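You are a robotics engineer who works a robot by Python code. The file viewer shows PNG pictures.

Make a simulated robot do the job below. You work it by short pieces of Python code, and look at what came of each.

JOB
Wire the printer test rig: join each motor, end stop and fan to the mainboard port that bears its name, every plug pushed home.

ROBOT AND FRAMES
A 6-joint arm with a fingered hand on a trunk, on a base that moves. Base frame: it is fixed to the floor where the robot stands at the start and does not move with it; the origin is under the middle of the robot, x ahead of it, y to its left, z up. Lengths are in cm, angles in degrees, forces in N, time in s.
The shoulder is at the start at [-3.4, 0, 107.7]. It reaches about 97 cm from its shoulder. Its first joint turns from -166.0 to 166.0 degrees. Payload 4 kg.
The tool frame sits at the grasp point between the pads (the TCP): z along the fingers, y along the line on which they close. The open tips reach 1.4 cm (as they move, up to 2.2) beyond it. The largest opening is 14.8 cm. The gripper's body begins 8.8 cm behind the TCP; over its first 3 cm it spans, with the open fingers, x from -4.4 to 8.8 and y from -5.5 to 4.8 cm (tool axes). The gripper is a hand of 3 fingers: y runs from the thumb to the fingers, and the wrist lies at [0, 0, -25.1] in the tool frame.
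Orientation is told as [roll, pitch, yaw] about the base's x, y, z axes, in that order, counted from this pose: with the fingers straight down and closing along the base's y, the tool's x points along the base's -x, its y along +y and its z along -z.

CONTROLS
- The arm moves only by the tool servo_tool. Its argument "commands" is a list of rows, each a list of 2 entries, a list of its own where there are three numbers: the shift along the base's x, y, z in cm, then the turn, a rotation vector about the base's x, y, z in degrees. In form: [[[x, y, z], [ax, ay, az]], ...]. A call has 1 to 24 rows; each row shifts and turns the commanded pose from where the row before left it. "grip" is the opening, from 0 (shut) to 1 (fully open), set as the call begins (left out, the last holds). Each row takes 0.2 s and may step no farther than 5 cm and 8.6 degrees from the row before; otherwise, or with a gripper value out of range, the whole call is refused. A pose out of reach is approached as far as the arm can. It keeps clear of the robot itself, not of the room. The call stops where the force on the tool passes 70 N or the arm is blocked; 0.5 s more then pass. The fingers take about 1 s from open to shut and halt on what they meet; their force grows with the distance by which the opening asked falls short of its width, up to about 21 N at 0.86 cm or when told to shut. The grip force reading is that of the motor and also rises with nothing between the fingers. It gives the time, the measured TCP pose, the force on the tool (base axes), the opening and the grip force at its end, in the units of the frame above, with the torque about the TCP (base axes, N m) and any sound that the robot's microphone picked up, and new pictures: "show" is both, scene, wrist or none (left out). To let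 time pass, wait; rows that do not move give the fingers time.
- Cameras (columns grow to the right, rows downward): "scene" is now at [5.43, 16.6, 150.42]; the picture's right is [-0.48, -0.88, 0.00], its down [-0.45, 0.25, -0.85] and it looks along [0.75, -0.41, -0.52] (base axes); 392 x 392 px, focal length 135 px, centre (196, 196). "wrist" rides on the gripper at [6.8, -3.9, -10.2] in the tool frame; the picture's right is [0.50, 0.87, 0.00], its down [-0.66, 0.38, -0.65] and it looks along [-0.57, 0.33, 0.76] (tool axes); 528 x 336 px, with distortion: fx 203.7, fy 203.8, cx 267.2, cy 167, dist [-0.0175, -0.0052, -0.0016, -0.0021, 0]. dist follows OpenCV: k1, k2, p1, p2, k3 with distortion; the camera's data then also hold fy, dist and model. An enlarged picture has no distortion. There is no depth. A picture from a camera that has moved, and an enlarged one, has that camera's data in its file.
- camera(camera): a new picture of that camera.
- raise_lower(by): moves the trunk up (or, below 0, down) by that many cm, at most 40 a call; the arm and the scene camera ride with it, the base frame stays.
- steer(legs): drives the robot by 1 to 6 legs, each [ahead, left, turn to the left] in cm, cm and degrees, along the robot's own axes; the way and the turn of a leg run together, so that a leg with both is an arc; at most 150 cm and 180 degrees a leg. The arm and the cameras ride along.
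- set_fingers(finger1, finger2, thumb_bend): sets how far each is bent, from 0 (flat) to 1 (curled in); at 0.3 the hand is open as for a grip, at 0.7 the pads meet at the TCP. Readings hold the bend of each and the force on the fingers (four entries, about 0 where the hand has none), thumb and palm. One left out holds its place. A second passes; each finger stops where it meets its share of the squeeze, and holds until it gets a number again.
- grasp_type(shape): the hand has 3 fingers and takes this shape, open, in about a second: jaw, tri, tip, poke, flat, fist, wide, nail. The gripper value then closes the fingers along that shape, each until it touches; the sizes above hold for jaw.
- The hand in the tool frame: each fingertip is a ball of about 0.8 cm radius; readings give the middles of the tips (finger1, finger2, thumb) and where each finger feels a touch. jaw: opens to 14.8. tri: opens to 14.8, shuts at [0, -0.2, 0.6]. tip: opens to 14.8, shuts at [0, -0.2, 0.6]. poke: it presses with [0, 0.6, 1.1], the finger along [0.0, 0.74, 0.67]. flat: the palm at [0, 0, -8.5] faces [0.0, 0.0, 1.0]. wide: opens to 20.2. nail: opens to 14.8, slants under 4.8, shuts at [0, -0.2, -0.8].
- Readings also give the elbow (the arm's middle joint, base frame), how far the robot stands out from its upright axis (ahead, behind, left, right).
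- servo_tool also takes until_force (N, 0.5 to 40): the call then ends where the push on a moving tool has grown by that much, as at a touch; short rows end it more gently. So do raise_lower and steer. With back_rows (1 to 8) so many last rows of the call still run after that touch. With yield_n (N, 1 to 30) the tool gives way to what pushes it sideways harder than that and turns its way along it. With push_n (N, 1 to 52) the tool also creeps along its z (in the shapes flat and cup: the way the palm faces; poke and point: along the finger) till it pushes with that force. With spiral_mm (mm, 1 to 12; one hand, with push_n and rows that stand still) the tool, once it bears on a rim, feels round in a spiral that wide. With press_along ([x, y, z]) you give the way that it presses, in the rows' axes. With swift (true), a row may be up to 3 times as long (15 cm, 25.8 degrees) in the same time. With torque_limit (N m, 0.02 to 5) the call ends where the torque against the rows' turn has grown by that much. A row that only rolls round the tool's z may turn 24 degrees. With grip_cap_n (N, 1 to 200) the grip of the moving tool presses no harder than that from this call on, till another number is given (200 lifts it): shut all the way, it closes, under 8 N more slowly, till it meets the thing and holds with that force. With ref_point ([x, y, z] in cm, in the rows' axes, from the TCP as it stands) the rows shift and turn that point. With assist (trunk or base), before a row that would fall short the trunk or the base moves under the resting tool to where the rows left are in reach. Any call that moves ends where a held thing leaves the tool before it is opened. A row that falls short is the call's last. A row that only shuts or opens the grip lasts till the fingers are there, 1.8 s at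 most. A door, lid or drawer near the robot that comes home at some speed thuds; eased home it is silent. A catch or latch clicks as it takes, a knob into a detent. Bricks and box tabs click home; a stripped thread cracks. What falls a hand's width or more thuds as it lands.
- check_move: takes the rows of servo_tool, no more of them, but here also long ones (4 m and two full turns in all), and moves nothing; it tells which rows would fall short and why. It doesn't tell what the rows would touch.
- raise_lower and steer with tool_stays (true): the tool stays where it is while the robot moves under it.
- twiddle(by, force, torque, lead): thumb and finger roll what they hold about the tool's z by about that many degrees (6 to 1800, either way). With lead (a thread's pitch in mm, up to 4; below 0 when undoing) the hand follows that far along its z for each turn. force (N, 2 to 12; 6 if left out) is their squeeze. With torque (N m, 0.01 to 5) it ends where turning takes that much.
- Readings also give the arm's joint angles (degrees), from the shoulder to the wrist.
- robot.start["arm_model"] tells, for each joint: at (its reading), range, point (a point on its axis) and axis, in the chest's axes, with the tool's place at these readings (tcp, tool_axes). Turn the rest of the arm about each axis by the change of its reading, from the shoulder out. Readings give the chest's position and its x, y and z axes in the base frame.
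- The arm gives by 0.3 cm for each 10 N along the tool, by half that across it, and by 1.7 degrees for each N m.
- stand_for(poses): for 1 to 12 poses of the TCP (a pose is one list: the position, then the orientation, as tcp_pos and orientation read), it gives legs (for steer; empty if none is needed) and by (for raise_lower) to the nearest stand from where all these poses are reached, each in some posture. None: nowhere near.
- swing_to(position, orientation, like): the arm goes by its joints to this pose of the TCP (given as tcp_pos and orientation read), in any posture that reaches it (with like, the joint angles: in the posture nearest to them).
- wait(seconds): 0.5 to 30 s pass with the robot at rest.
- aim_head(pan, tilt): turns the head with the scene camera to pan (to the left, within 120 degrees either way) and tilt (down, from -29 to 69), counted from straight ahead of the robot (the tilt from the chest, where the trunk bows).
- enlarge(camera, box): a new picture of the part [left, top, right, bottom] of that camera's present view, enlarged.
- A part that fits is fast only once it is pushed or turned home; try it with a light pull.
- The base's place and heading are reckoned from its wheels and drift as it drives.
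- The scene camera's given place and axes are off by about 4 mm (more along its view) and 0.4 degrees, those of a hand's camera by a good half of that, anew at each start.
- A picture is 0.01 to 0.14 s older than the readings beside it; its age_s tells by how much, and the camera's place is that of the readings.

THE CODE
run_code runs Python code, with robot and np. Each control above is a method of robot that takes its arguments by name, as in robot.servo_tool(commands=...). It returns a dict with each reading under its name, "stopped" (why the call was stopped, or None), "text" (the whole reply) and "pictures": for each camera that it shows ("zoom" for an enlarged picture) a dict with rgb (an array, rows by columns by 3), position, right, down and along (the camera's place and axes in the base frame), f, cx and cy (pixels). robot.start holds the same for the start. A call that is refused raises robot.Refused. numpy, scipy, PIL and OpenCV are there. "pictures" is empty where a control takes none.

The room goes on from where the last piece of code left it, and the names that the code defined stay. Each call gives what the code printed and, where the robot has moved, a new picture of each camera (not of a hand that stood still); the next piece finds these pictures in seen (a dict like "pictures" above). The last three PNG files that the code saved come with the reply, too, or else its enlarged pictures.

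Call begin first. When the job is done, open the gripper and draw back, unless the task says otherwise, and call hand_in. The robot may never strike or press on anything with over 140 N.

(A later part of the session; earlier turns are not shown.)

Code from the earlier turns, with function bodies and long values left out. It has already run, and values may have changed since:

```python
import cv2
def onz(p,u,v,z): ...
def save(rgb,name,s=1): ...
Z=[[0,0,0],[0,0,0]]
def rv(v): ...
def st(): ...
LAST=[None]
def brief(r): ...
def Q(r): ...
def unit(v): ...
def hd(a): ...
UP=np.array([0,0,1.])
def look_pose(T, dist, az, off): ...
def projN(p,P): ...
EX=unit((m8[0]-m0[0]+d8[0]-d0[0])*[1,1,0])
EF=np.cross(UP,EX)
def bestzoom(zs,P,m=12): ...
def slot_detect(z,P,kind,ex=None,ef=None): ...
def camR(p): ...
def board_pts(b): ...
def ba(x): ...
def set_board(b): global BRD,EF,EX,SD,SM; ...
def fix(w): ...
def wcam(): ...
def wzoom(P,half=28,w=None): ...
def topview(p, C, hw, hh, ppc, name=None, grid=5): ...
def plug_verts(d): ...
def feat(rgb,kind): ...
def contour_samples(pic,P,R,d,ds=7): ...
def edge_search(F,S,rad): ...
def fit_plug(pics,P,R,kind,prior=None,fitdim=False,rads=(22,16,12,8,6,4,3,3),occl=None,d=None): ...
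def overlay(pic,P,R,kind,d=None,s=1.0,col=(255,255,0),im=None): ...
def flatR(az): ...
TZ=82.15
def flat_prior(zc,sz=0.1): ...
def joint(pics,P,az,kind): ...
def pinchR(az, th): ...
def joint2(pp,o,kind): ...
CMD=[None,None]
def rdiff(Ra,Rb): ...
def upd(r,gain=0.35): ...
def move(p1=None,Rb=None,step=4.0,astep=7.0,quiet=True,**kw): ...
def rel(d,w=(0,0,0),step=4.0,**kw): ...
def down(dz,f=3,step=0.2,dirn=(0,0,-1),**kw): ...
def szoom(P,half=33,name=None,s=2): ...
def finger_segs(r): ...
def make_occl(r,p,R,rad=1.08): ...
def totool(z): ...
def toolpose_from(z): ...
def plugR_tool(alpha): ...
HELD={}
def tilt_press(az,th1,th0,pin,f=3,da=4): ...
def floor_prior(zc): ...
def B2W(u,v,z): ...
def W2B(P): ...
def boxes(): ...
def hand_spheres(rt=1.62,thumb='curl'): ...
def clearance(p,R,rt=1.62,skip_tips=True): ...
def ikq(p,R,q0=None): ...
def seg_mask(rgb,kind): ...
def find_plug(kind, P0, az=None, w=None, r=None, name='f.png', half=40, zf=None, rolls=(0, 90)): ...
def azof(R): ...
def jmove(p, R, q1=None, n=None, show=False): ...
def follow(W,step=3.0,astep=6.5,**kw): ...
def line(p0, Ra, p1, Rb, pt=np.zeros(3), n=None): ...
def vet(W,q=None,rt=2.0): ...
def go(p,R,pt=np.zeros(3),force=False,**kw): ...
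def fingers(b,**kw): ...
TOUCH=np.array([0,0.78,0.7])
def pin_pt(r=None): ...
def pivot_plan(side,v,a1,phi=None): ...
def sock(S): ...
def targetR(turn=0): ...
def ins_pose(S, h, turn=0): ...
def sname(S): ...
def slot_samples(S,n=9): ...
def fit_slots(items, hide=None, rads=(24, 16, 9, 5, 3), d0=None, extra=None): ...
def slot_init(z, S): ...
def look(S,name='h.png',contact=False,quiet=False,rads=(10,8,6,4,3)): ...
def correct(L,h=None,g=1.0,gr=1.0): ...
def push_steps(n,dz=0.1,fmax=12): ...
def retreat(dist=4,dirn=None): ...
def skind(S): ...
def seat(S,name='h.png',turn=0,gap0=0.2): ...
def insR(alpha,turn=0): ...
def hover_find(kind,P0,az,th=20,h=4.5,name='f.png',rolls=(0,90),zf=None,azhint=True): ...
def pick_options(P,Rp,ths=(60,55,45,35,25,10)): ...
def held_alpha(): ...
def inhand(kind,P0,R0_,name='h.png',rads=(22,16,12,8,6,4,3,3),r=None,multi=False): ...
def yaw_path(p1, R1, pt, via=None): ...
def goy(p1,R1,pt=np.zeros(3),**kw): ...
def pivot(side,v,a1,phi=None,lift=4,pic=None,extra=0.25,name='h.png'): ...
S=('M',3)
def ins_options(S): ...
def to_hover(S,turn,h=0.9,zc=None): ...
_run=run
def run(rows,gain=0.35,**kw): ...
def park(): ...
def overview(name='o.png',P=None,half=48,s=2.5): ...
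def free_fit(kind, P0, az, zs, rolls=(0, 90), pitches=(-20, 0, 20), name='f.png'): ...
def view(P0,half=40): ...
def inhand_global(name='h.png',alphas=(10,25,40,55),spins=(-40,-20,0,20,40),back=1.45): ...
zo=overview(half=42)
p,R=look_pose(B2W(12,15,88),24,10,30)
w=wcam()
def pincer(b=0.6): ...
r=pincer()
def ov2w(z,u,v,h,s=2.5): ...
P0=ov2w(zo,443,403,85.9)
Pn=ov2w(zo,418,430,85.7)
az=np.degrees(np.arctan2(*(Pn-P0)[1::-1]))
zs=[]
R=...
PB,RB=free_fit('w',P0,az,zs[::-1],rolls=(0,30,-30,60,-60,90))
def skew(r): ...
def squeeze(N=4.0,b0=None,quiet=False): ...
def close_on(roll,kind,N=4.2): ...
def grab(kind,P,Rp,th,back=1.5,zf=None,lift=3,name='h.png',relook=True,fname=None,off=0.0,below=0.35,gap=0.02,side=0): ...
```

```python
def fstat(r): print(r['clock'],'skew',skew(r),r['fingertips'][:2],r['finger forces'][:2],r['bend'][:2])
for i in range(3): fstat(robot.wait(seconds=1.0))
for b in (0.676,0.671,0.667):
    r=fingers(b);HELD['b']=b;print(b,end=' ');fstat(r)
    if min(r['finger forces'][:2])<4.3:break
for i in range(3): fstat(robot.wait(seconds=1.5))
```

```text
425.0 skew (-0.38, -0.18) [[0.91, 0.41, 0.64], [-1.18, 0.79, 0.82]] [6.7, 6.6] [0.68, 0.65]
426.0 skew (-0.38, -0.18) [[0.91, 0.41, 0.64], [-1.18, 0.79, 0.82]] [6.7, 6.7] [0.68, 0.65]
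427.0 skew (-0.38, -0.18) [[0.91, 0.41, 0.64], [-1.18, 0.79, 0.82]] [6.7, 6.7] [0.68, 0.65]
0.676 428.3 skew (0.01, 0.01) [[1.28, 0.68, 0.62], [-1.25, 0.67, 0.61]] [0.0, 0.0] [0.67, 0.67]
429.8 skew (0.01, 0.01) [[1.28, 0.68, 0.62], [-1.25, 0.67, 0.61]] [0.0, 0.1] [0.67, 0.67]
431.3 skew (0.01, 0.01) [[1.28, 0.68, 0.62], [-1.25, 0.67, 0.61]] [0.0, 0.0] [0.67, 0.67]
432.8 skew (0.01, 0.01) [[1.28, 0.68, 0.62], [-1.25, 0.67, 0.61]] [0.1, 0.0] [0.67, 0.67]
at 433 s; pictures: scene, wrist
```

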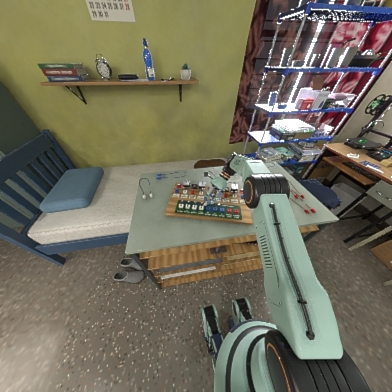

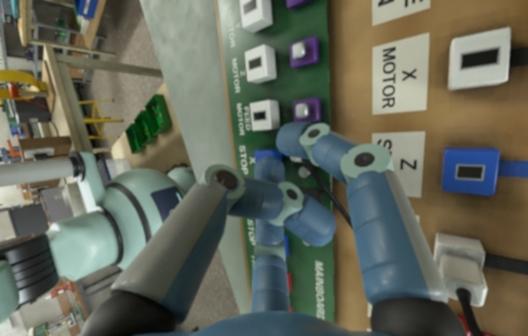

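```python
HELD['on']=False
r=fingers(0.6);upd(r);r=rel([0,0,3],step=1,grip_cap_n=11);print(r['shape'],r['fingertips'])
P0=B2W(-0.5,3.2,85.6);az=107
zs=[]
for a in (az+70,az):
    R=pinchR(a,15);goy(P0+[0,0,6]-2*hd(a)-R@TOUCH,R,TOUCH);zs.append(view(P0))
save(np.hstack([z['rgb'] for z,o in zs]),'a.png')
```

```text
fingers [[2.23, 1.3, 0.57], [-2.3, 1.27, 0.6], [-0.04, 2.82, -3.87]]
Traceback (most recent call last):
  File "code66", line 7, in <module>
    R=pinchR(a,15);goy(P0+[0,0,6]-2*hd(a)-R@TOUCH,R,TOUCH);zs.append(view(P0))
                   ~~~^^^^^^^^^^^^^^^^^^^^^^^^^^^^^^^^^^^^
  File "code53", line 19, in goy
    if not v['ok']:raise RuntimeError(str(v))
                   ^^^^^^^^^^^^^^^^^^^^^^^^^^
RuntimeError: {'ok': False, 'margin': 2, 'clear': 3.94, 'table': 8.71, 'jump': 3, 'q': array([-4., 45., 49., -2., 91., -3.])}
at 435 s; pictures: scene, wrist
```

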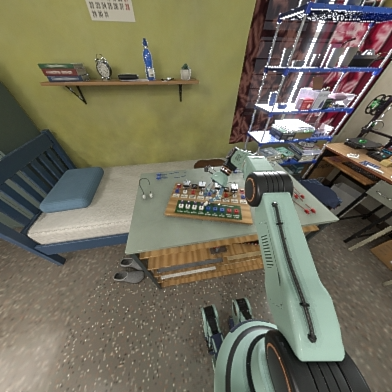

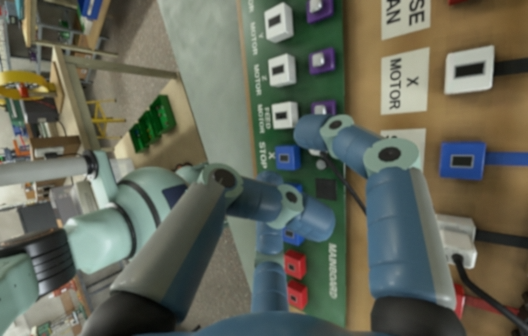

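```python
R=pinchR(107,15);go(P0+[0,0,6]-2*hd(107)-R@TOUCH,R,TOUCH)
zs=[]
for a in (az+70,az):
    R=pinchR(a,15);goy(P0+[0,0,6]-2*hd(a)-R@TOUCH,R,TOUCH);zs.append(view(P0))
PB,RB=free_fit('w',P0+[0.3,0.8,0],az,zs[::-1],rolls=(0,30,-30,60,-60,90))
```

```text
plug mid [71.02 -8.43 85.69] [-1.48  3.24 85.69] az 102.3 pitch -20.8 roll -1.7 [(43.0, 53, 56), (47.0, 57, 57)]
at 445 s; pictures: scene, wrist, f.png
```

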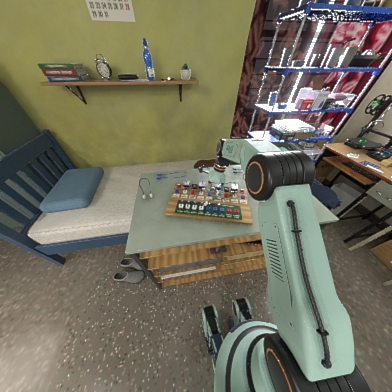

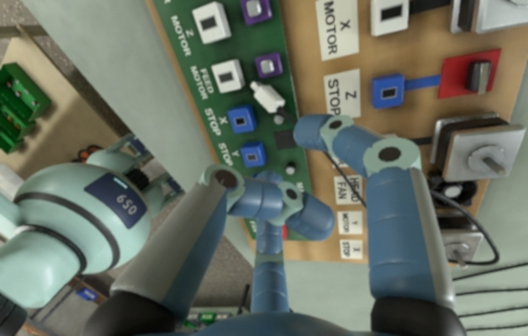

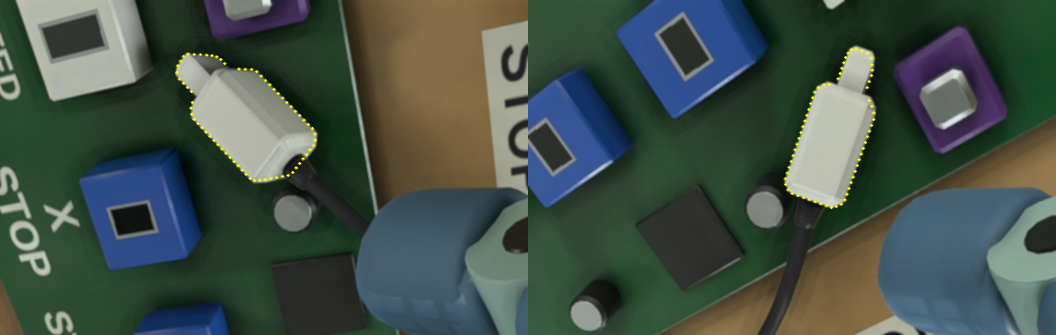

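```python
def squeeze(N=4.0,b0=None,quiet=False):
    b=HELD['b'] if b0 is None else b0
    for i in range(12):
        r=fingers(b);f=np.mean(r['finger forces'][:2]);HELD['b']=b
        if f>=N-0.6:break
        b+=np.clip((N-f)*0.002,0.003,0.007)
        if b>0.705:break
    if not quiet:print('b %.3f'%HELD['b'],r['fingertips'][:2],r['finger forces'][:2])
    return r
R=pinchR(azof(RB),42);G=PB-1.55*RB[:,0];go(G+[0,0,4]-R@TOUCH,R,TOUCH)
grab('w',PB,RB,42,back=1.55,relook=False,off=0.12,below=0.1,gap=0.02,lift=2);
fstat(LAST[0])
pin=pin_pt()
r=go(B2W(6,7,92)-CMD[1]@pin,CMD[1],step=1.5);fstat(r)
R=pinchR(120,15)
r=go(B2W(14,10,108)-R@pin,R,pin,step=2,astep=4);fstat(r)
z=szoom(B2W(10,12,96),40,'a.png')
```

```text
touch-G [-0.02 -0.01 -0.13] [-1.0, -0.5, 0.8] [0.0, 0.0] False
b 0.670 [[1.11, 0.6, 0.64], [-1.22, 0.61, 0.64]] [4.0, 4.0]
in hand alpha 27.9 off [-0.  -1.3  2.1] pinch in plug [-1.39  0.04 -0.02] [(45.0, 48, 96)] N [4.0, 4.0]
456.3 skew (-0.01, -0.03) [[1.2, 0.6, 0.61], [-1.22, 0.61, 0.64]] [4.0, 4.0] [0.67, 0.67]
458.6 skew (-0.01, -0.03) [[1.2, 0.6, 0.61], [-1.22, 0.61, 0.64]] [3.9, 3.9] [0.67, 0.67]
Traceback (most recent call last):
  File "code68", line 17, in <module>
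    r=go(B2W(14,10,108)-R@pin,R,pin,step=2,astep=4);fstat(r)
  File "code33", line 35, in go
    if not v['ok'] and not force: raise RuntimeError(str(v))
                                  ^^^^^^^^^^^^^^^^^^^^^^^^^^
RuntimeError: {'ok': False, 'why': 'reach', 'at': array([ 70.13, -21.52, 102.16])}
at 459 s; pictures: scene, wrist, h.png
```

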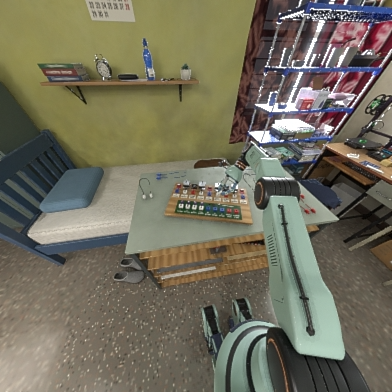

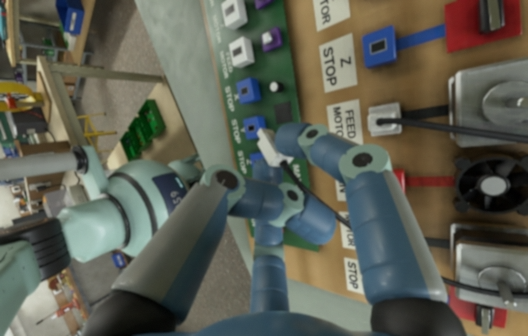

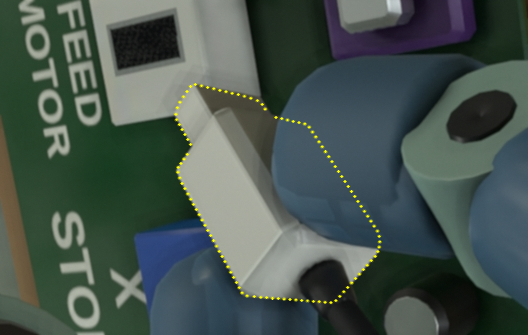

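```python
R=insR(28)
r=go(B2W(11,7,95)-R@pin,R,pin,step=2,astep=4);fstat(r)
r=go(B2W(13,9,112)-R@pin,R,pin,step=2,astep=4);fstat(r)
z=szoom(B2W(10,12,98),45,'a.png')
```

```text
466.1 skew (-0.05, -0.06) [[1.08, 0.56, 0.58], [-1.22, 0.61, 0.64]] [4.0, 4.0] [0.67, 0.67]
468.3 skew (-0.05, -0.06) [[1.08, 0.56, 0.58], [-1.22, 0.61, 0.64]] [4.1, 4.0] [0.67, 0.67]
at 469 s; pictures: scene, wrist, a.png
```

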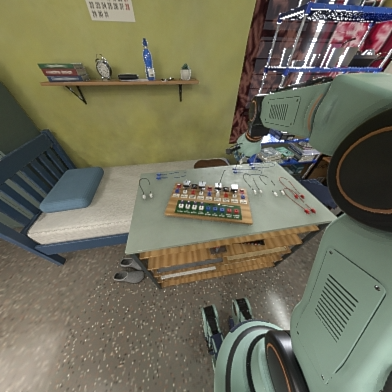

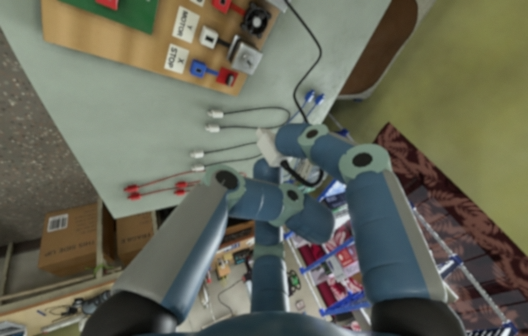

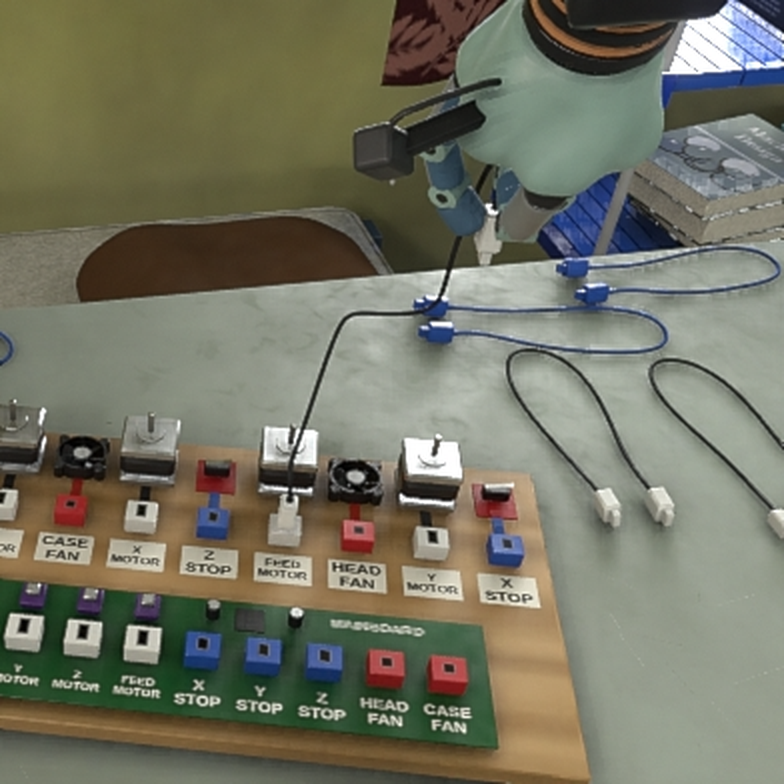

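```python
r=go(B2W(-3.9,0,106)-R@pin,R,pin,step=2,astep=4);fstat(r)
r=go(B2W(-3.9,-1,93)-R@pin,R,pin,step=2,astep=4);fstat(r)
inhand('w',HELD['P'],HELD['R'],None,multi=True)
r=to_hover(S,0,zc=92);fstat(r)
L1=look(S,'a.png',rads=(14,10,8,6,4,3))
r=correct(L1,0.7)
L1=look(S,'b.png')
```

```text
471.1 skew (-0.05, -0.06) [[1.08, 0.56, 0.58], [-1.22, 0.61, 0.64]] [3.9, 4.0] [0.67, 0.67]
473.1 skew (-0.05, -0.06) [[1.08, 0.56, 0.58], [-1.22, 0.61, 0.64]] [3.9, 4.1] [0.67, 0.67]
in hand alpha 33.6 off [0.  0.2 0.4] pinch in plug [-1.45  0.09  0.02] [(50.0, 56, 96)] N [3.9, 3.9]
476.7 skew (-0.05, -0.06) [[1.08, 0.56, 0.58], [-1.22, 0.61, 0.64]] [3.9, 4.0] [0.67, 0.67]
tip-slot u,v,z [0.17 0.25 1.15] rot [-0.6  0.  -0.4] alpha 34.0 plugfit [(44.0, 45, 75)] slots [(36, 36), (36, 36), (36, 36)] init 0.97 shift [-0.24  0.2  -0.05]
tip-slot u,v,z [-0.01  0.07  0.67] rot [-0.4  0.1 -0.5] alpha 34.3 plugfit [(39.0, 41, 75)] slots [(32, 32), (36, 36), (36, 36)] init 0.97 shift [-0.14  0.24 -0.14]
at 478 s; pictures: scene, wrist, a.png, b.png
```

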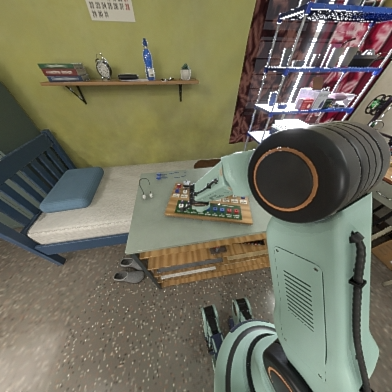

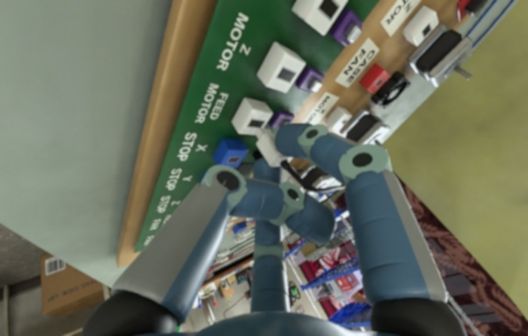

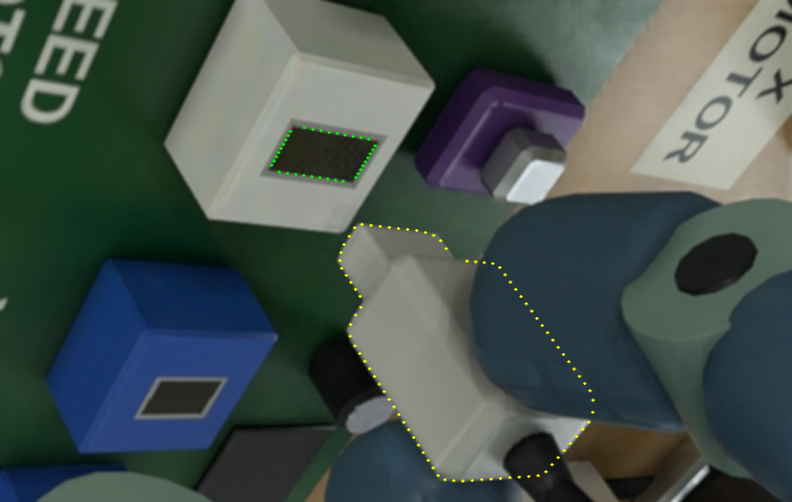

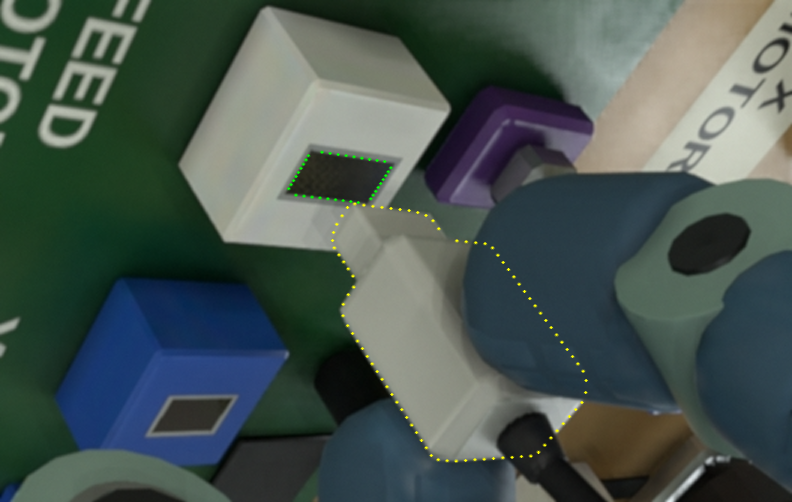

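```python
def enter(S,L,name='b.png'):
    r=correct(L,L['e'][2],g=0.8,gr=0.5)
    z0=CMD[0][2];h=L['e'][2]
    r=down(h+0.6,2.5,0.08);print('went %.2f of which in the slot about %.2f'%(z0-CMD[0][2],z0-CMD[0][2]-h),r['contact_force'],bool(r['stopped']))
    r=robot.wait(seconds=0.6);upd(r,0);print('F',r['mean force']);fstat(r)
    return look(S,name)
L2=enter(S,L1)
```

```text
went 0.95 of which in the slot about 0.28 [-0.4, -0.2, -0.9] True
F [0.24, -0.16, -0.5]
483.1 skew (-0.08, 0.09) [[1.28, 0.63, 0.66], [-1.24, 0.71, 0.57]] [1.4, 1.3] [0.66, 0.67]
tip-slot u,v,z [ 0.05  0.04 -0.21] rot [-4.4  0.1 -2.4] alpha 38.7 plugfit [(25.0, 27, 76)] slots [(0, 0), (27, 33), (33, 35)] init 0.46 shift [-0.2   0.22 -0.12]
at 484 s; pictures: scene, wrist, b.png
```

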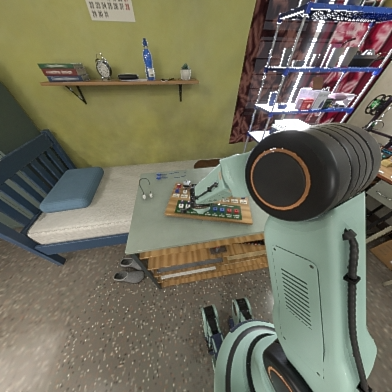

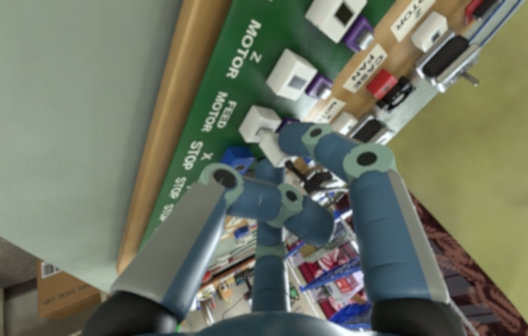

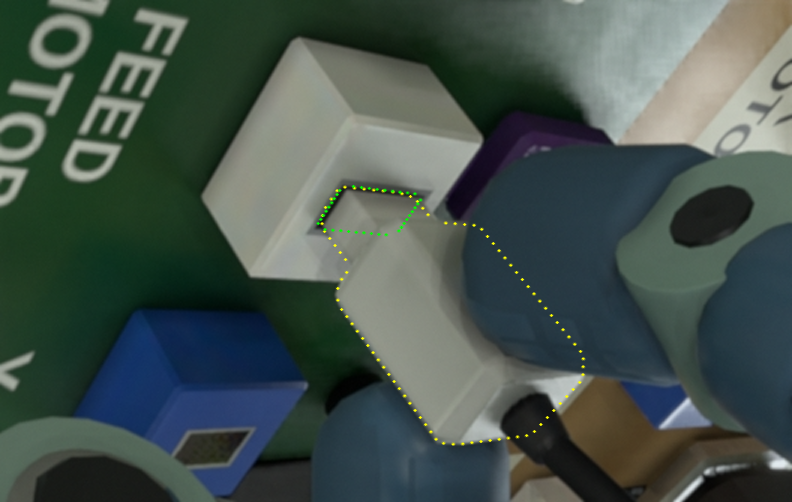

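```python
r=run([Z],grip_cap_n=200,gain=0);fstat(r)
r=squeeze(8.0,HELD['b']+0.008)
r=push_steps(8,0.12,5.5)
L2=look(S,'b.png')
```

```text
484.2 skew (0.11, 0.09) [[1.05, 0.72, 0.75], [-1.39, 0.61, 0.66]] [1.8, 1.6] [0.67, 0.66]
b 0.690 [[1.2, 0.56, 0.8], [-0.99, 0.67, 0.77]] [9.3, 8.8]
0 z 88.12 F uvz [ 0.06 -0.65  2.07] [[1.2, 0.56, 0.8], [-0.99, 0.67, 0.77]] [9.5, 9.8] None None
1 z 88.04 F uvz [ 0.11 -0.91  3.78] [[0.92, 0.52, 0.57], [-1.3, 0.31, 0.6]] [8.0, 7.8] None None
2 z 87.79 F uvz [ 0.   -0.22  0.83] [[1.19, 0.43, 0.82], [-0.8, 0.89, 0.73]] [7.1, 7.1] None None
3 z 87.87 F uvz [0.03 0.86 2.6 ] [[1.19, 0.43, 0.82], [-0.8, 0.89, 0.73]] [7.4, 7.5] None None
4 z 87.84 F uvz [-0.05  0.5   4.48] [[1.19, 0.43, 0.82], [-0.8, 0.89, 0.73]] [7.5, 8.0] None None
5 z 87.65 F uvz [0.03 0.04 2.71] [[0.83, 0.66, 0.48], [-1.22, 0.18, 0.62]] [5.3, 5.6] None None
6 z 87.33 F uvz [-0.23  0.13  1.03] [[0.62, 1.29, 0.53], [-1.03, -0.45, 0.22]] [1.8, 2.0] None None
tcp [68.25, -4.13, 87.2] o [34.3, -0.4, -116.8] F [0.2, -0.2, 0.2] w 3.75 gf 0.0 J [-16.3, 19.6, 0.0, 115.7, -78.4, 21.0, 103.9] stop stopped in row 4: the held thing left the tool; the commanded pose is now the measured one
Traceback (most recent call last):
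  File "code72", line 4, in <module>
    r=push_steps(8,0.12,5.5)
  File "code40", line 4, in push_steps
    r=run([[[0,0,-dz],[0,0,0]],Z,Z,Z],gain=0)
  File "code55", line 7, in run
    HELD['on']=False;brief(r);raise RuntimeError('lost the plug')
                              ^^^^^^^^^^^^^^^^^^^^^^^^^^^^^^^^^^^
RuntimeError: lost the plug
at 496 s; pictures: scene, wrist
```

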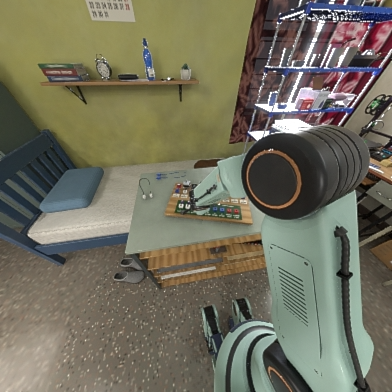

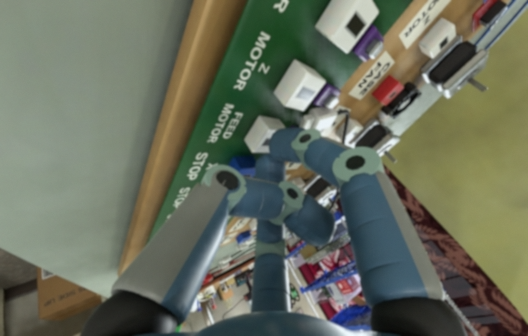

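```python
HELD['on']=False
r=fingers(0.6);upd(r);r=retreat(5,unit(UP-0.3*EF))
P0=B2W(-4,4,86);az=130
zs=[]
for a in (az+50,az-20):
    R=pinchR(a,10);goy(P0+[0,0,8]-2*hd(a)-R@TOUCH,R,TOUCH);zs.append(view(P0,60))
save(np.hstack([z['rgb'] for z,o in zs]),'a.png')
```

```text
at 506 s; pictures: scene, wrist, a.png
```

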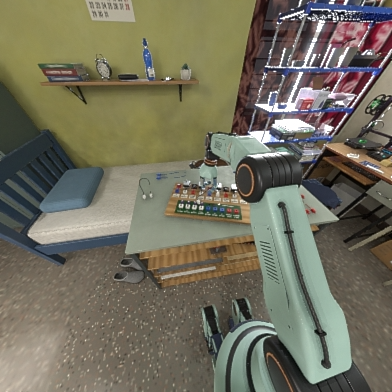

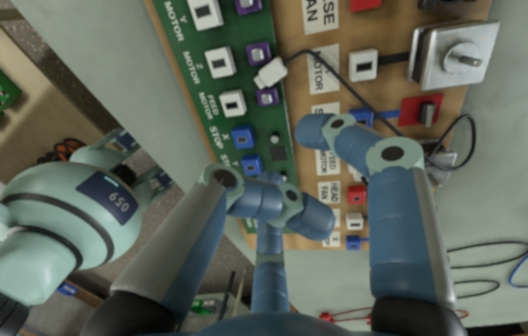

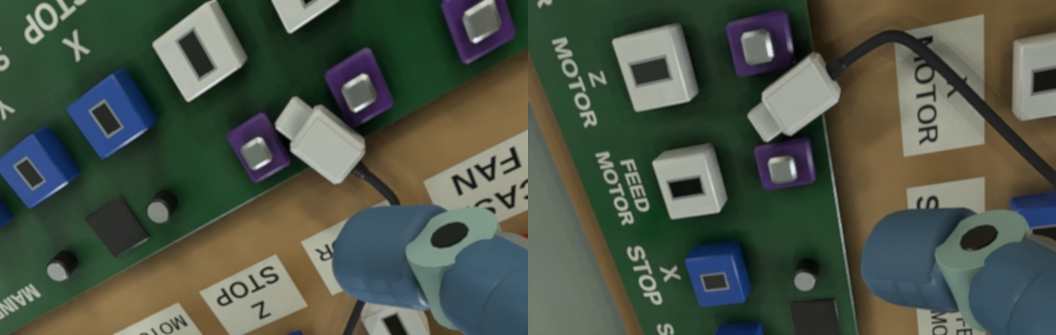

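```python
PL,RL=free_fit('w',B2W(-6,3.9,85.7),180,zs,rolls=(90,60,-60),name=None)
S=('D',5);R=insR(28);C=sock(S)+[0,0,1.45];PP=np.array([0,0.65,0.62])
fingers(0.61)
goy(C+[0,0,5]-3*EF-R@PP,R,PP);go(C+[0,0,1.2]-1.8*EF-R@PP,R,PP,step=1.5)
Ps,Rs,g=seat(S,None,gap0=0)
C=Ps+[0,0,1.45];r=go(C-R@PP,R,PP,step=0.8,until_force=4);brief(r)
def pushlog(n,dz):
    for i in range(n):
        r=_run([[[0,0,-dz],[0,0,0]],Z,Z,Z],gain=0);F=np.array(r['mean force'])
        print('z',r['tcp_pos'][2],'F',np.array([F@EX,F@EF,F[2]]).round(1),r['fingertips'][:2],r['finger forces'][:2],r['finger_force'])
        if abs(F[2])>9:break
run([Z],grip_cap_n=11,gain=0)
fingers(0.645);r=fingers(0.8);fstat(r);print(r['finger_force'],r['contact_force'])
for i in range(2):fstat(robot.wait(seconds=1))
pushlog(8,0.12)
r=fingers(0.61)
```

```text
plug mid [74.4  -4.97 84.99] [-6.12  4.62 84.99] az 175.4 pitch 2.5 roll 82.7 [(33.0, 36, 36), (32.0, 37, 37)]
seat ('D', 5) FEED MOTOR gap 0.30 (score 18, n 11) shoulder-nominal [ 0.11 -0.05 -0.11] tilt [ 1.   0.1 -0.9] [(27.0, 33, 78)]
Traceback (most recent call last):
  File "code74", line 7, in <module>
    C=Ps+[0,0,1.45];r=go(C-R@PP,R,PP,step=0.8,until_force=4);brief(r)
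                      ~~^^^^^^^^^^^^^^^^^^^^^^^^^^^^^^^^^^^^
  File "code33", line 35, in go
    if not v['ok'] and not force: raise RuntimeError(str(v))
                                  ^^^^^^^^^^^^^^^^^^^^^^^^^^
RuntimeError: {'ok': False, 'margin': 51, 'clear': 0.18, 'table': 5.91, 'jump': 1, 'q': array([  1.,  29.,  94., -21.,  21.,  34.])}
at 513 s; pictures: scene, wrist, 663_zoom.png
```

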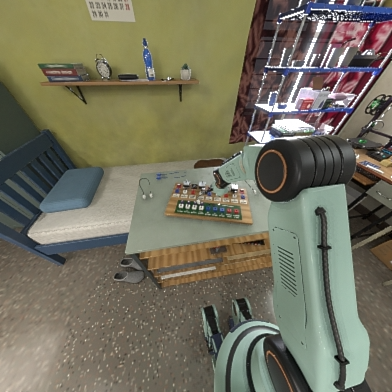

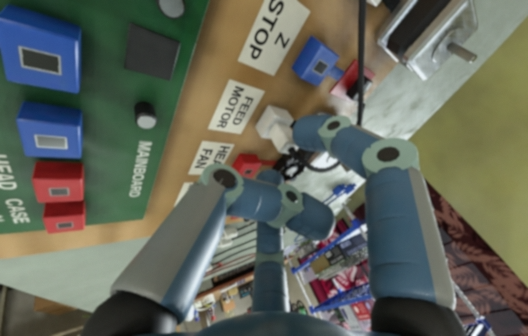

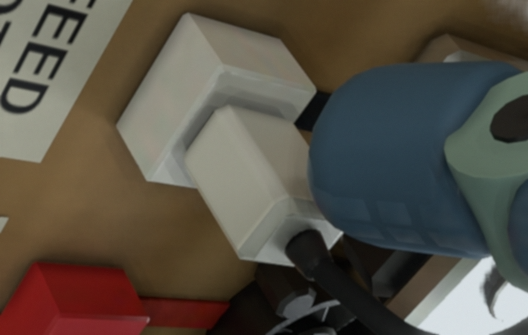

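```python
C=Ps+[0,0,1.55];r=go(C-R@PP,R,PP,step=0.8,until_force=4,force=True);brief(r)
def pushlog(n,dz,fm=9):
    for i in range(n):
        r=_run([[[0,0,-dz],[0,0,0]],Z,Z,Z],gain=0);F=np.array(r['mean force'])
        print('z',r['tcp_pos'][2],'F',np.array([F@EX,F@EF,F[2]]).round(1),r['fingertips'][:2],r['finger forces'][:2],r['finger_force'])
        if abs(F[2])>fm:break
run([Z],grip_cap_n=11,gain=0)
fingers(0.645);r=fingers(0.8);fstat(r);print(r['finger_force'],r['contact_force'])
for i in range(2):fstat(robot.wait(seconds=1))
pushlog(7,0.12)
r=fingers(0.61)
```

```text
tcp [75.38, -18.42, 87.16] o [27.8, -0.1, -118.0] F [0.1, 1.0, 0.3] w 3.65 gf 0.1 J [1.4, 29.1, 0.0, 93.1, -20.3, 21.7, 33.8] stop None
516.4 skew (-0.03, -0.01) [[1.33, 0.53, 0.25], [-1.14, 0.56, 0.26]] [4.5, 4.0] [0.68, 0.69]
3.7 [1.3, -1.9, -0.5]
517.4 skew (-0.03, -0.01) [[1.33, 0.53, 0.25], [-1.14, 0.56, 0.26]] [4.5, 3.9] [0.68, 0.69]
518.4 skew (-0.03, -0.01) [[1.33, 0.53, 0.25], [-1.14, 0.56, 0.26]] [4.4, 4.1] [0.68, 0.69]
z 87.04 F [-0.3  2.6  1.9] [[1.32, 0.74, 0.28], [-1.14, 0.56, 0.26]] [4.8, 4.4] 5.1
z 87.16 F [-0.1  2.6  2.1] [[1.32, 0.74, 0.28], [-1.14, 0.56, 0.26]] [5.0, 4.7] 4.8
z 87.12 F [-0.1  3.1  3.6] [[1.32, 0.74, 0.28], [-1.14, 0.56, 0.26]] [5.4, 5.1] 4.9
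z 86.79 F [-0.7  1.4  5.1] [[1.32, 0.74, 0.28], [-1.14, 0.56, 0.26]] [5.7, 5.1] 5.4
z 86.81 F [-0.7  1.7  4.8] [[1.32, 0.74, 0.28], [-1.14, 0.56, 0.26]] [5.7, 5.0] 6.0
z 86.8 F [-0.4  1.   4.9] [[1.32, 0.74, 0.28], [-1.14, 0.56, 0.26]] [5.6, 5.0] 5.2
z 86.64 F [0.1 1.5 4.8] [[1.18, 0.72, 0.34], [-1.14, 0.56, 0.26]] [5.6, 5.1] 5.2
at 526 s; pictures: scene, wrist
```

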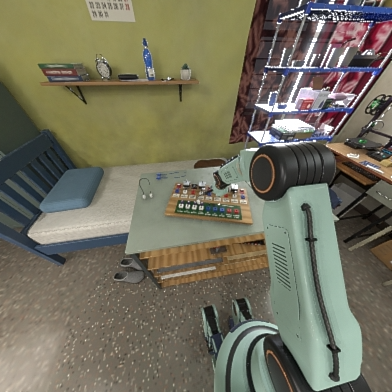

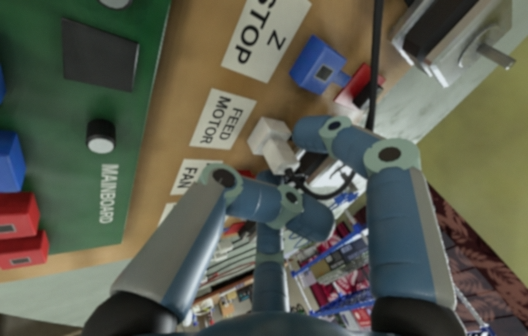

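```python
r=retreat(4,unit(UP-0.6*EF));r=go(CMD[0]+[0,0,3]-2*EF,insR(10))
def close_on(roll,kind,cap=16):
    bc=0.651 if roll==0 else 0.64
    run([Z],grip_cap_n=cap,gain=0)
    fingers(bc-0.002);r=squeeze(2.0,bc+0.012,quiet=True)
    if min(r['finger forces'][:2])<0.7: print(r['fingertips'][:2],r['finger forces'][:2]);raise RuntimeError('empty pinch')
    rel([0,0,0.3],gain=0)
    r=fingers(0.8)
    if min(r['finger forces'][:2])<0.3*cap:r=fingers(0.8)
    print('b %.3f'%HELD['b'],r['fingertips'][:2],r['finger forces'][:2])
    HELD.update(on=True,roll=roll,kind=kind,d=np.zeros(3),dz=0,bc=bc)
    return r
def approach(kind,P,Rp,th,back=1.5,zf=None,relook=True,fname=None,off=0.0,below=0.35,gap=0.02,side=0):
    az=azof(Rp);roll=0 if abs(Rp[2,2])>abs(Rp[2,1]) else 90
    R=pinchR(az,th);G=P-back*Rp[:,0]
    fingers(0.615)
    if relook:
        r=goy(G+[0,0,3.5]-1.5*hd(az)-R@TOUCH,R,TOUCH)
        P,Rp=find_plug(kind,P-1.1*Rp[:,0],az,name=fname,rolls=(roll,),zf=zf);az=azof(Rp);R=pinchR(az,th);G=P-back*Rp[:,0]
    else: goy(G+[0,0,4]-R@TOUCH,R,TOUCH)
    G=G+off*Rp[:,2 if roll==0 else 1]+side*R[:,0]
    r=go(G+[0,0,1.9]-R@TOUCH,R,TOUCH,step=1.5,force=not relook)
    bc=0.651 if roll==0 else 0.64
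    fingers(bc-gap)
    r=move(G+[0,0,1.0]-R@TOUCH,R,step=0.5,until_force=3)
    if not r['stopped']: r=down(1.0+below,2.2,0.1)
    tp=CMD[0]+CMD[1]@TOUCH;print('touch-G',tp-G,r['contact_force'],r['finger forces'][:2],bool(r['stopped']))
    if r['stopped']:
      for i in range(4):
        r=run([[[0,0,0.06],[0,0,0]],Z,Z,Z],gain=0)
        if r['mean force'][2]<0.6 and max(r['finger forces'][:2])<0.3:break
    HELD['plan']=(kind,roll,90-th+np.degrees(np.arcsin(Rp[2,0])),back)
    return (tp-G)[2]
def take(lift=3,name='h.png',cap=16):
    kind,roll,al,back=HELD['plan']
    r=close_on(roll,kind,cap)
    r=rel([0,0,lift],step=0.6);Rh=plugR_tool(al)@rv([roll,0,0])
    inhand(kind,pin_pt(r)+Rh[:,0]*back-0.15*Rh[:,2 if roll==0 else 1],Rh,name,multi=True);print('skew',skew(LAST[0]))
PL,RL=hover_find('w',PL-1.1*RL[:,0],175,10,rolls=(90,),zf=84.5,name='a.png')
pick_options(PL,RL,(45,35,25))
```

```text
plug mid [74.38 -4.83 85.39] az 174.8 pitch 2.2 roll 83.1 [(65.0, 68, 68)]
45 None (-0.85, 3.23)
35 None (-0.85, 3.57)
25 None (-0.85, 3.87)
at 532 s; pictures: scene, wrist, a.png
```

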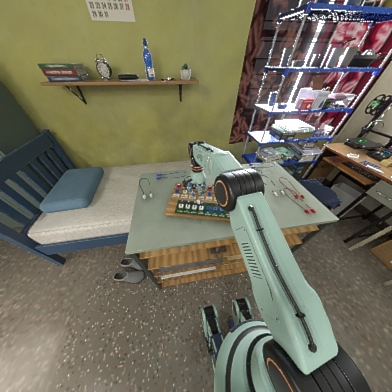

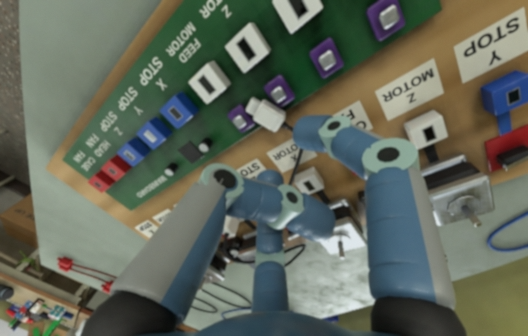

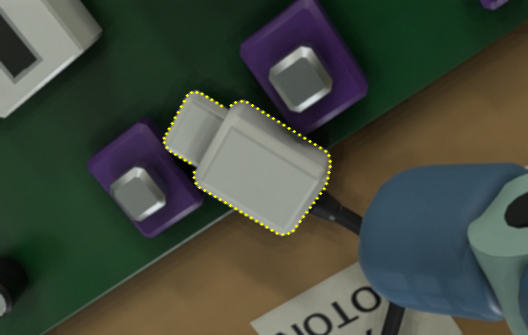

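```python
dz=approach('w',PL,RL,10,back=1.6,relook=False,gap=0.018,below=0.25,side=-0.0)
save(wzoom(PL,45)['rgb'],'a.png')
```

```text
touch-G [0.18 0.09 0.55] [1.7, -0.5, 2.3] [2.8, 0.0] True
at 542 s; pictures: scene, wrist, a.png
```

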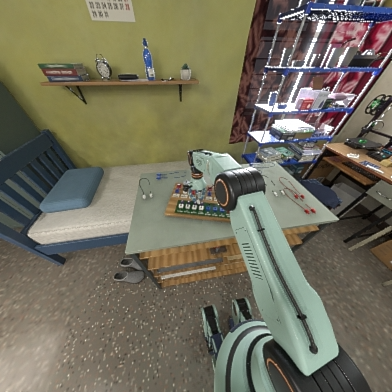

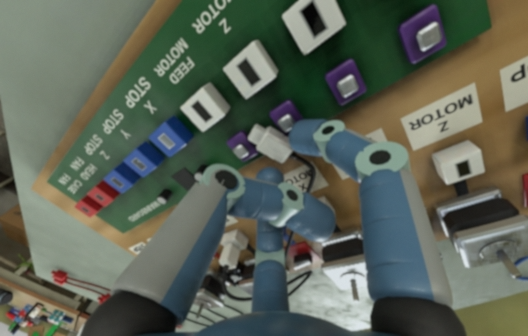

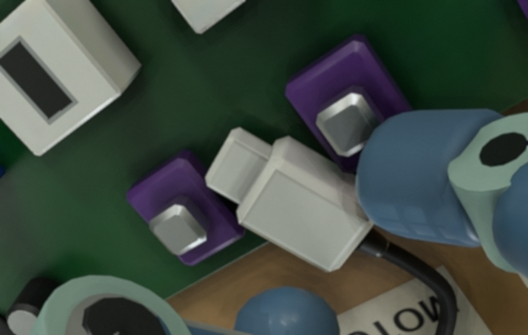

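```python
z=wzoom(PL,45);Pc=onz(z,425,265,85.25);print(W2B(Pc),W2B(onz(z,375,240,85.35)),W2B(PL-2.4*RL[:,0]))
r=rel([0,0,1.5],step=0.7)
R=pinchR(172,5);Pc[2]=84.95
r=go(Pc+[0,0,1.8]-R@TOUCH,R,TOUCH,force=True,step=1)
fingers(0.645)
r=down(2.1,2.2,0.12);print('touch',CMD[0]+CMD[1]@TOUCH-Pc,r['contact_force'],bool(r['stopped']))
rel([0,0,0.15],gain=0,grip_cap_n=8)
save(wzoom(Pc,45)['rgb'],'a.png')
r=fingers(0.68);r=fingers(0.8);fstat(r)
r=rel([0,0,2.5],step=0.6);fstat(r)
save(wzoom(Pc+[0,0,2.5],55)['rgb'],'b.png')
```

```text
[-7.15  6.91 85.25] [-6.68  5.88 85.35] [-6.74  5.73 85.34]
touch [-0.12  0.03 -0.26] [0.4, 0.0, 1.0] False
551.8 skew (-0.01, 0.0) [[0.79, 0.23, 0.41], [-0.75, 0.24, 0.41]] [0.0, 0.0] [0.71, 0.71]
553.3 skew (-0.01, 0.0) [[0.79, 0.23, 0.41], [-0.75, 0.24, 0.41]] [0.1, 0.0] [0.71, 0.71]
at 553 s; pictures: scene, wrist, a.png, b.png
```

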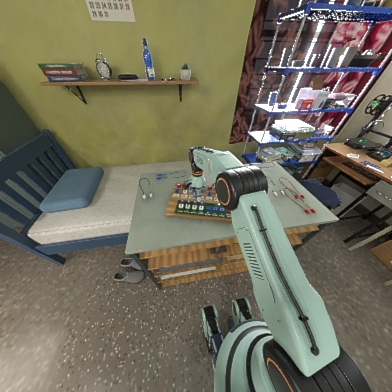

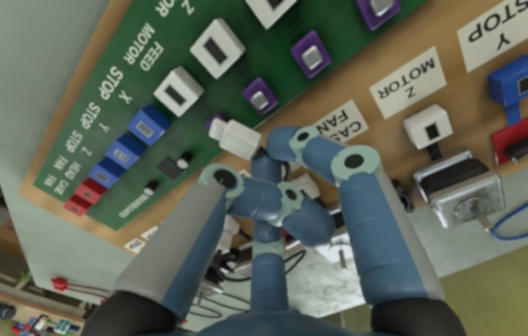

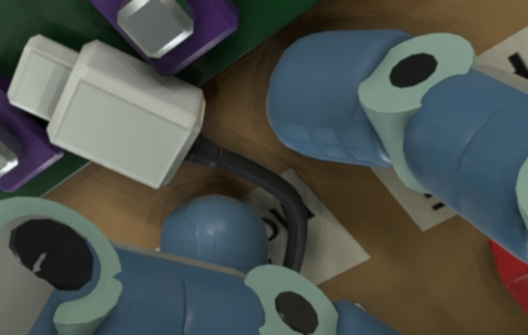

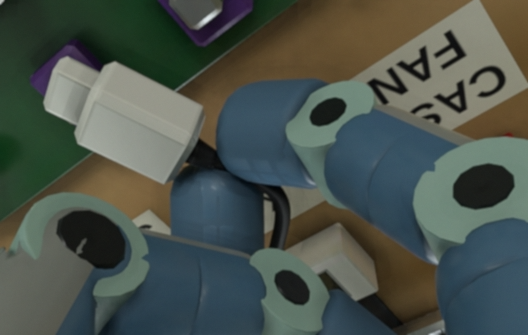

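```python
r=rel([0,0,2],step=1)
R=pinchR(130,5);T=B2W(-7,-10.5,TZ+0.95)
r=go(T+[0,0,6.5]-R@TOUCH,R,TOUCH,step=1.5,astep=4)
save(wzoom(T+[0,0,6],55)['rgb'],'a.png')
r=go(T-R@TOUCH,R,TOUCH,step=1,until_force=3,force=True)
r=fingers(0.6);r=rel([0,0,4],step=1)
PL,RL=find_plug('w',T+2.5*hd(130),None,name='b.png',half=50)
pick_options(PL,RL)
```

```text
plug mid [62.32 -1.12 82.93] az 17.9 pitch -0.1 roll 86.0 [(5.0, 8, 41)]
60 (array([  1.,  27., 141., 150.,  59.,   1.]), 6) (0.24, 0.22)
55 (array([  0.,  24., 140., 150.,  50.,   3.]), 7) (0.25, 0.42)
45 (array([ -2.,  19., 136., 146.,  32.,  11.]), 11) (0.26, 0.78)
35 (array([ -5.,  17., 130., 129.,  16.,  29.]), 17) (0.26, 1.12)
25 (array([ -7.,  17., 123.,  54.,   9., 107.]), 24) (0.26, 1.42)
10 (array([-10.,  21., 111.,   3.,  28., 159.]), 13) (0.23, 1.77)
at 565 s; pictures: scene, wrist, a.png, b.png
```

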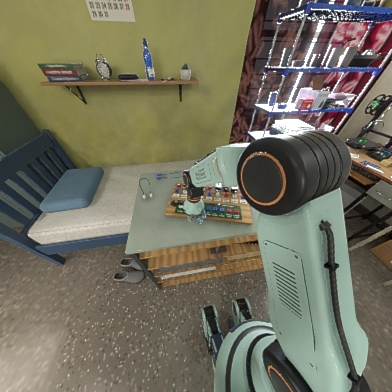

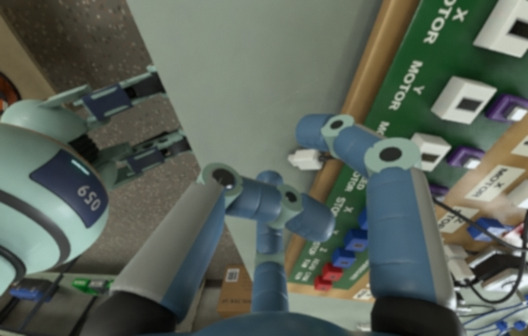

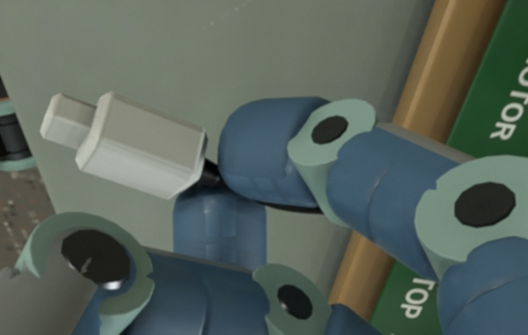

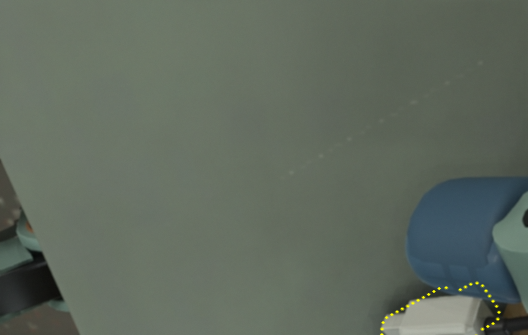

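```python
w=wcam();P0=onz(w,306,159,83.0);print(W2B(P0))
PL,RL=hover_find('w',P0,165,15,h=5.5,name='a.png')
print(W2B(PL));pick_options(PL,RL,(45,40,35,25))
```

```text
[-4.16 -7.56 83.  ]
plug mid [62.52 -1.11 83.11] az 179.5 pitch 3.9 roll 79.1 [(20.0, 32, 58)]
[-3.49 -8.67 83.18]
45 (array([-11.,  59.,  46.,  -1., 110.,   2.]), 5) (-0.98, 0.94)
40 (array([-11.,  54.,  54.,  -1., 101.,   2.]), 14) (-0.98, 1.11)
35 (array([-11.,  49.,  62.,  -1.,  94.,   2.]), 21) (-0.98, 1.28)
25 (array([-11.,  41.,  75.,  -1.,  79.,   2.]), 36) (-0.98, 1.57)
at 567 s; pictures: scene, wrist, a.png
```

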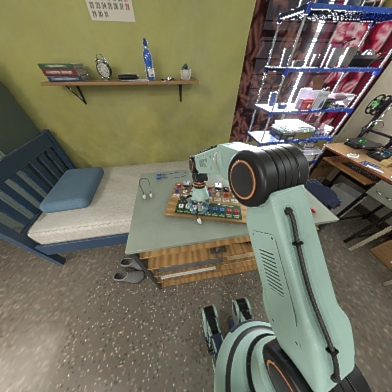

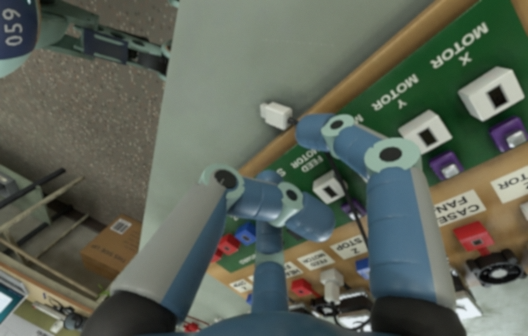

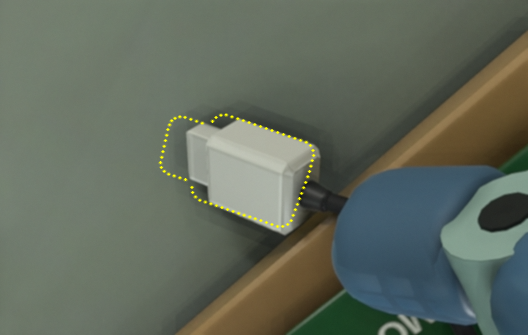

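```python
def two_view(kind,P0,az,h=6,rolls=(0,45,90,-45),pitches=(0,20,40),name='f.png',daz=60):
    zs=[]
    for a in (az+daz,az):
        R=pinchR(a,10);goy(P0+[0,0,h]-2*hd(a)-R@TOUCH,R,TOUCH);zs.append(view(P0))
    return free_fit(kind,P0,az,zs[::-1],rolls=rolls,pitches=pitches,name=name)
PL,RL=two_view('w',B2W(-4.1,-7.4,83.2),178,daz=-60)
pick_options(PL,RL,(45,40,35,25))
```

```text
plug mid [62.95 -0.89 83.4 ] [-4.39 -7.41 83.4 ] az -171.7 pitch -24.1 roll 80.2 [(33.0, 56, 60), (16.0, 49, 51)]
45 (array([-13.,  60.,  44.,  -6., 111.,  -4.]), 4) (-0.98, 1.45)
40 (array([-13.,  54.,  53.,  -5., 103.,  -4.]), 12) (-0.93, 1.62)
35 (array([-13.,  49.,  60.,  -5.,  95.,  -4.]), 20) (-0.85, 1.78)
25 (array([-13.,  41.,  74.,  -5.,  80.,  -3.]), 35) (-0.85, 2.08)
at 574 s; pictures: scene, wrist, f.png
```

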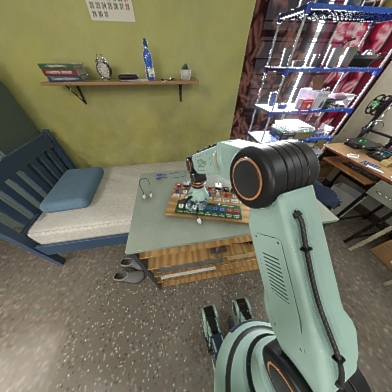

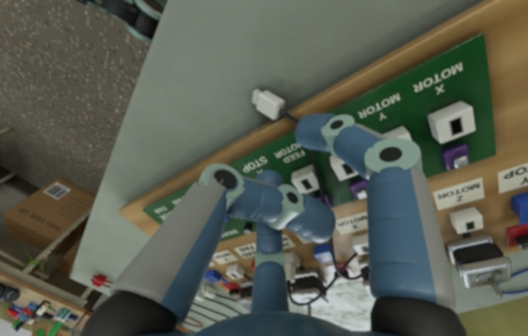

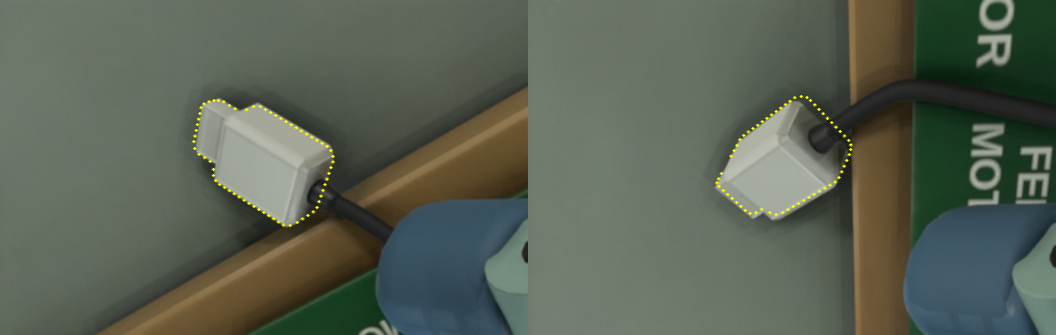

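```python
def grid_img(z,s=1.5,step=50):
    im=cv2.resize(z['rgb'],None,fx=s,fy=s,interpolation=cv2.INTER_CUBIC);return im
CV=[]
Pm=B2W(-4,-1,86)
for a in (200,130):
    R=pinchR(a,5);goy(Pm+[0,0,9]-4*hd(a)-R@TOUCH,R,TOUCH);CV.append(wzoom(Pm,75))
def with_lines(z,us=(-8,-6,-4,-2,0)):
    return z['rgb']
save(np.hstack([z['rgb'] for z in CV]),'a.png',1.4)
```

```text
at 579 s; pictures: scene, wrist, a.png
```

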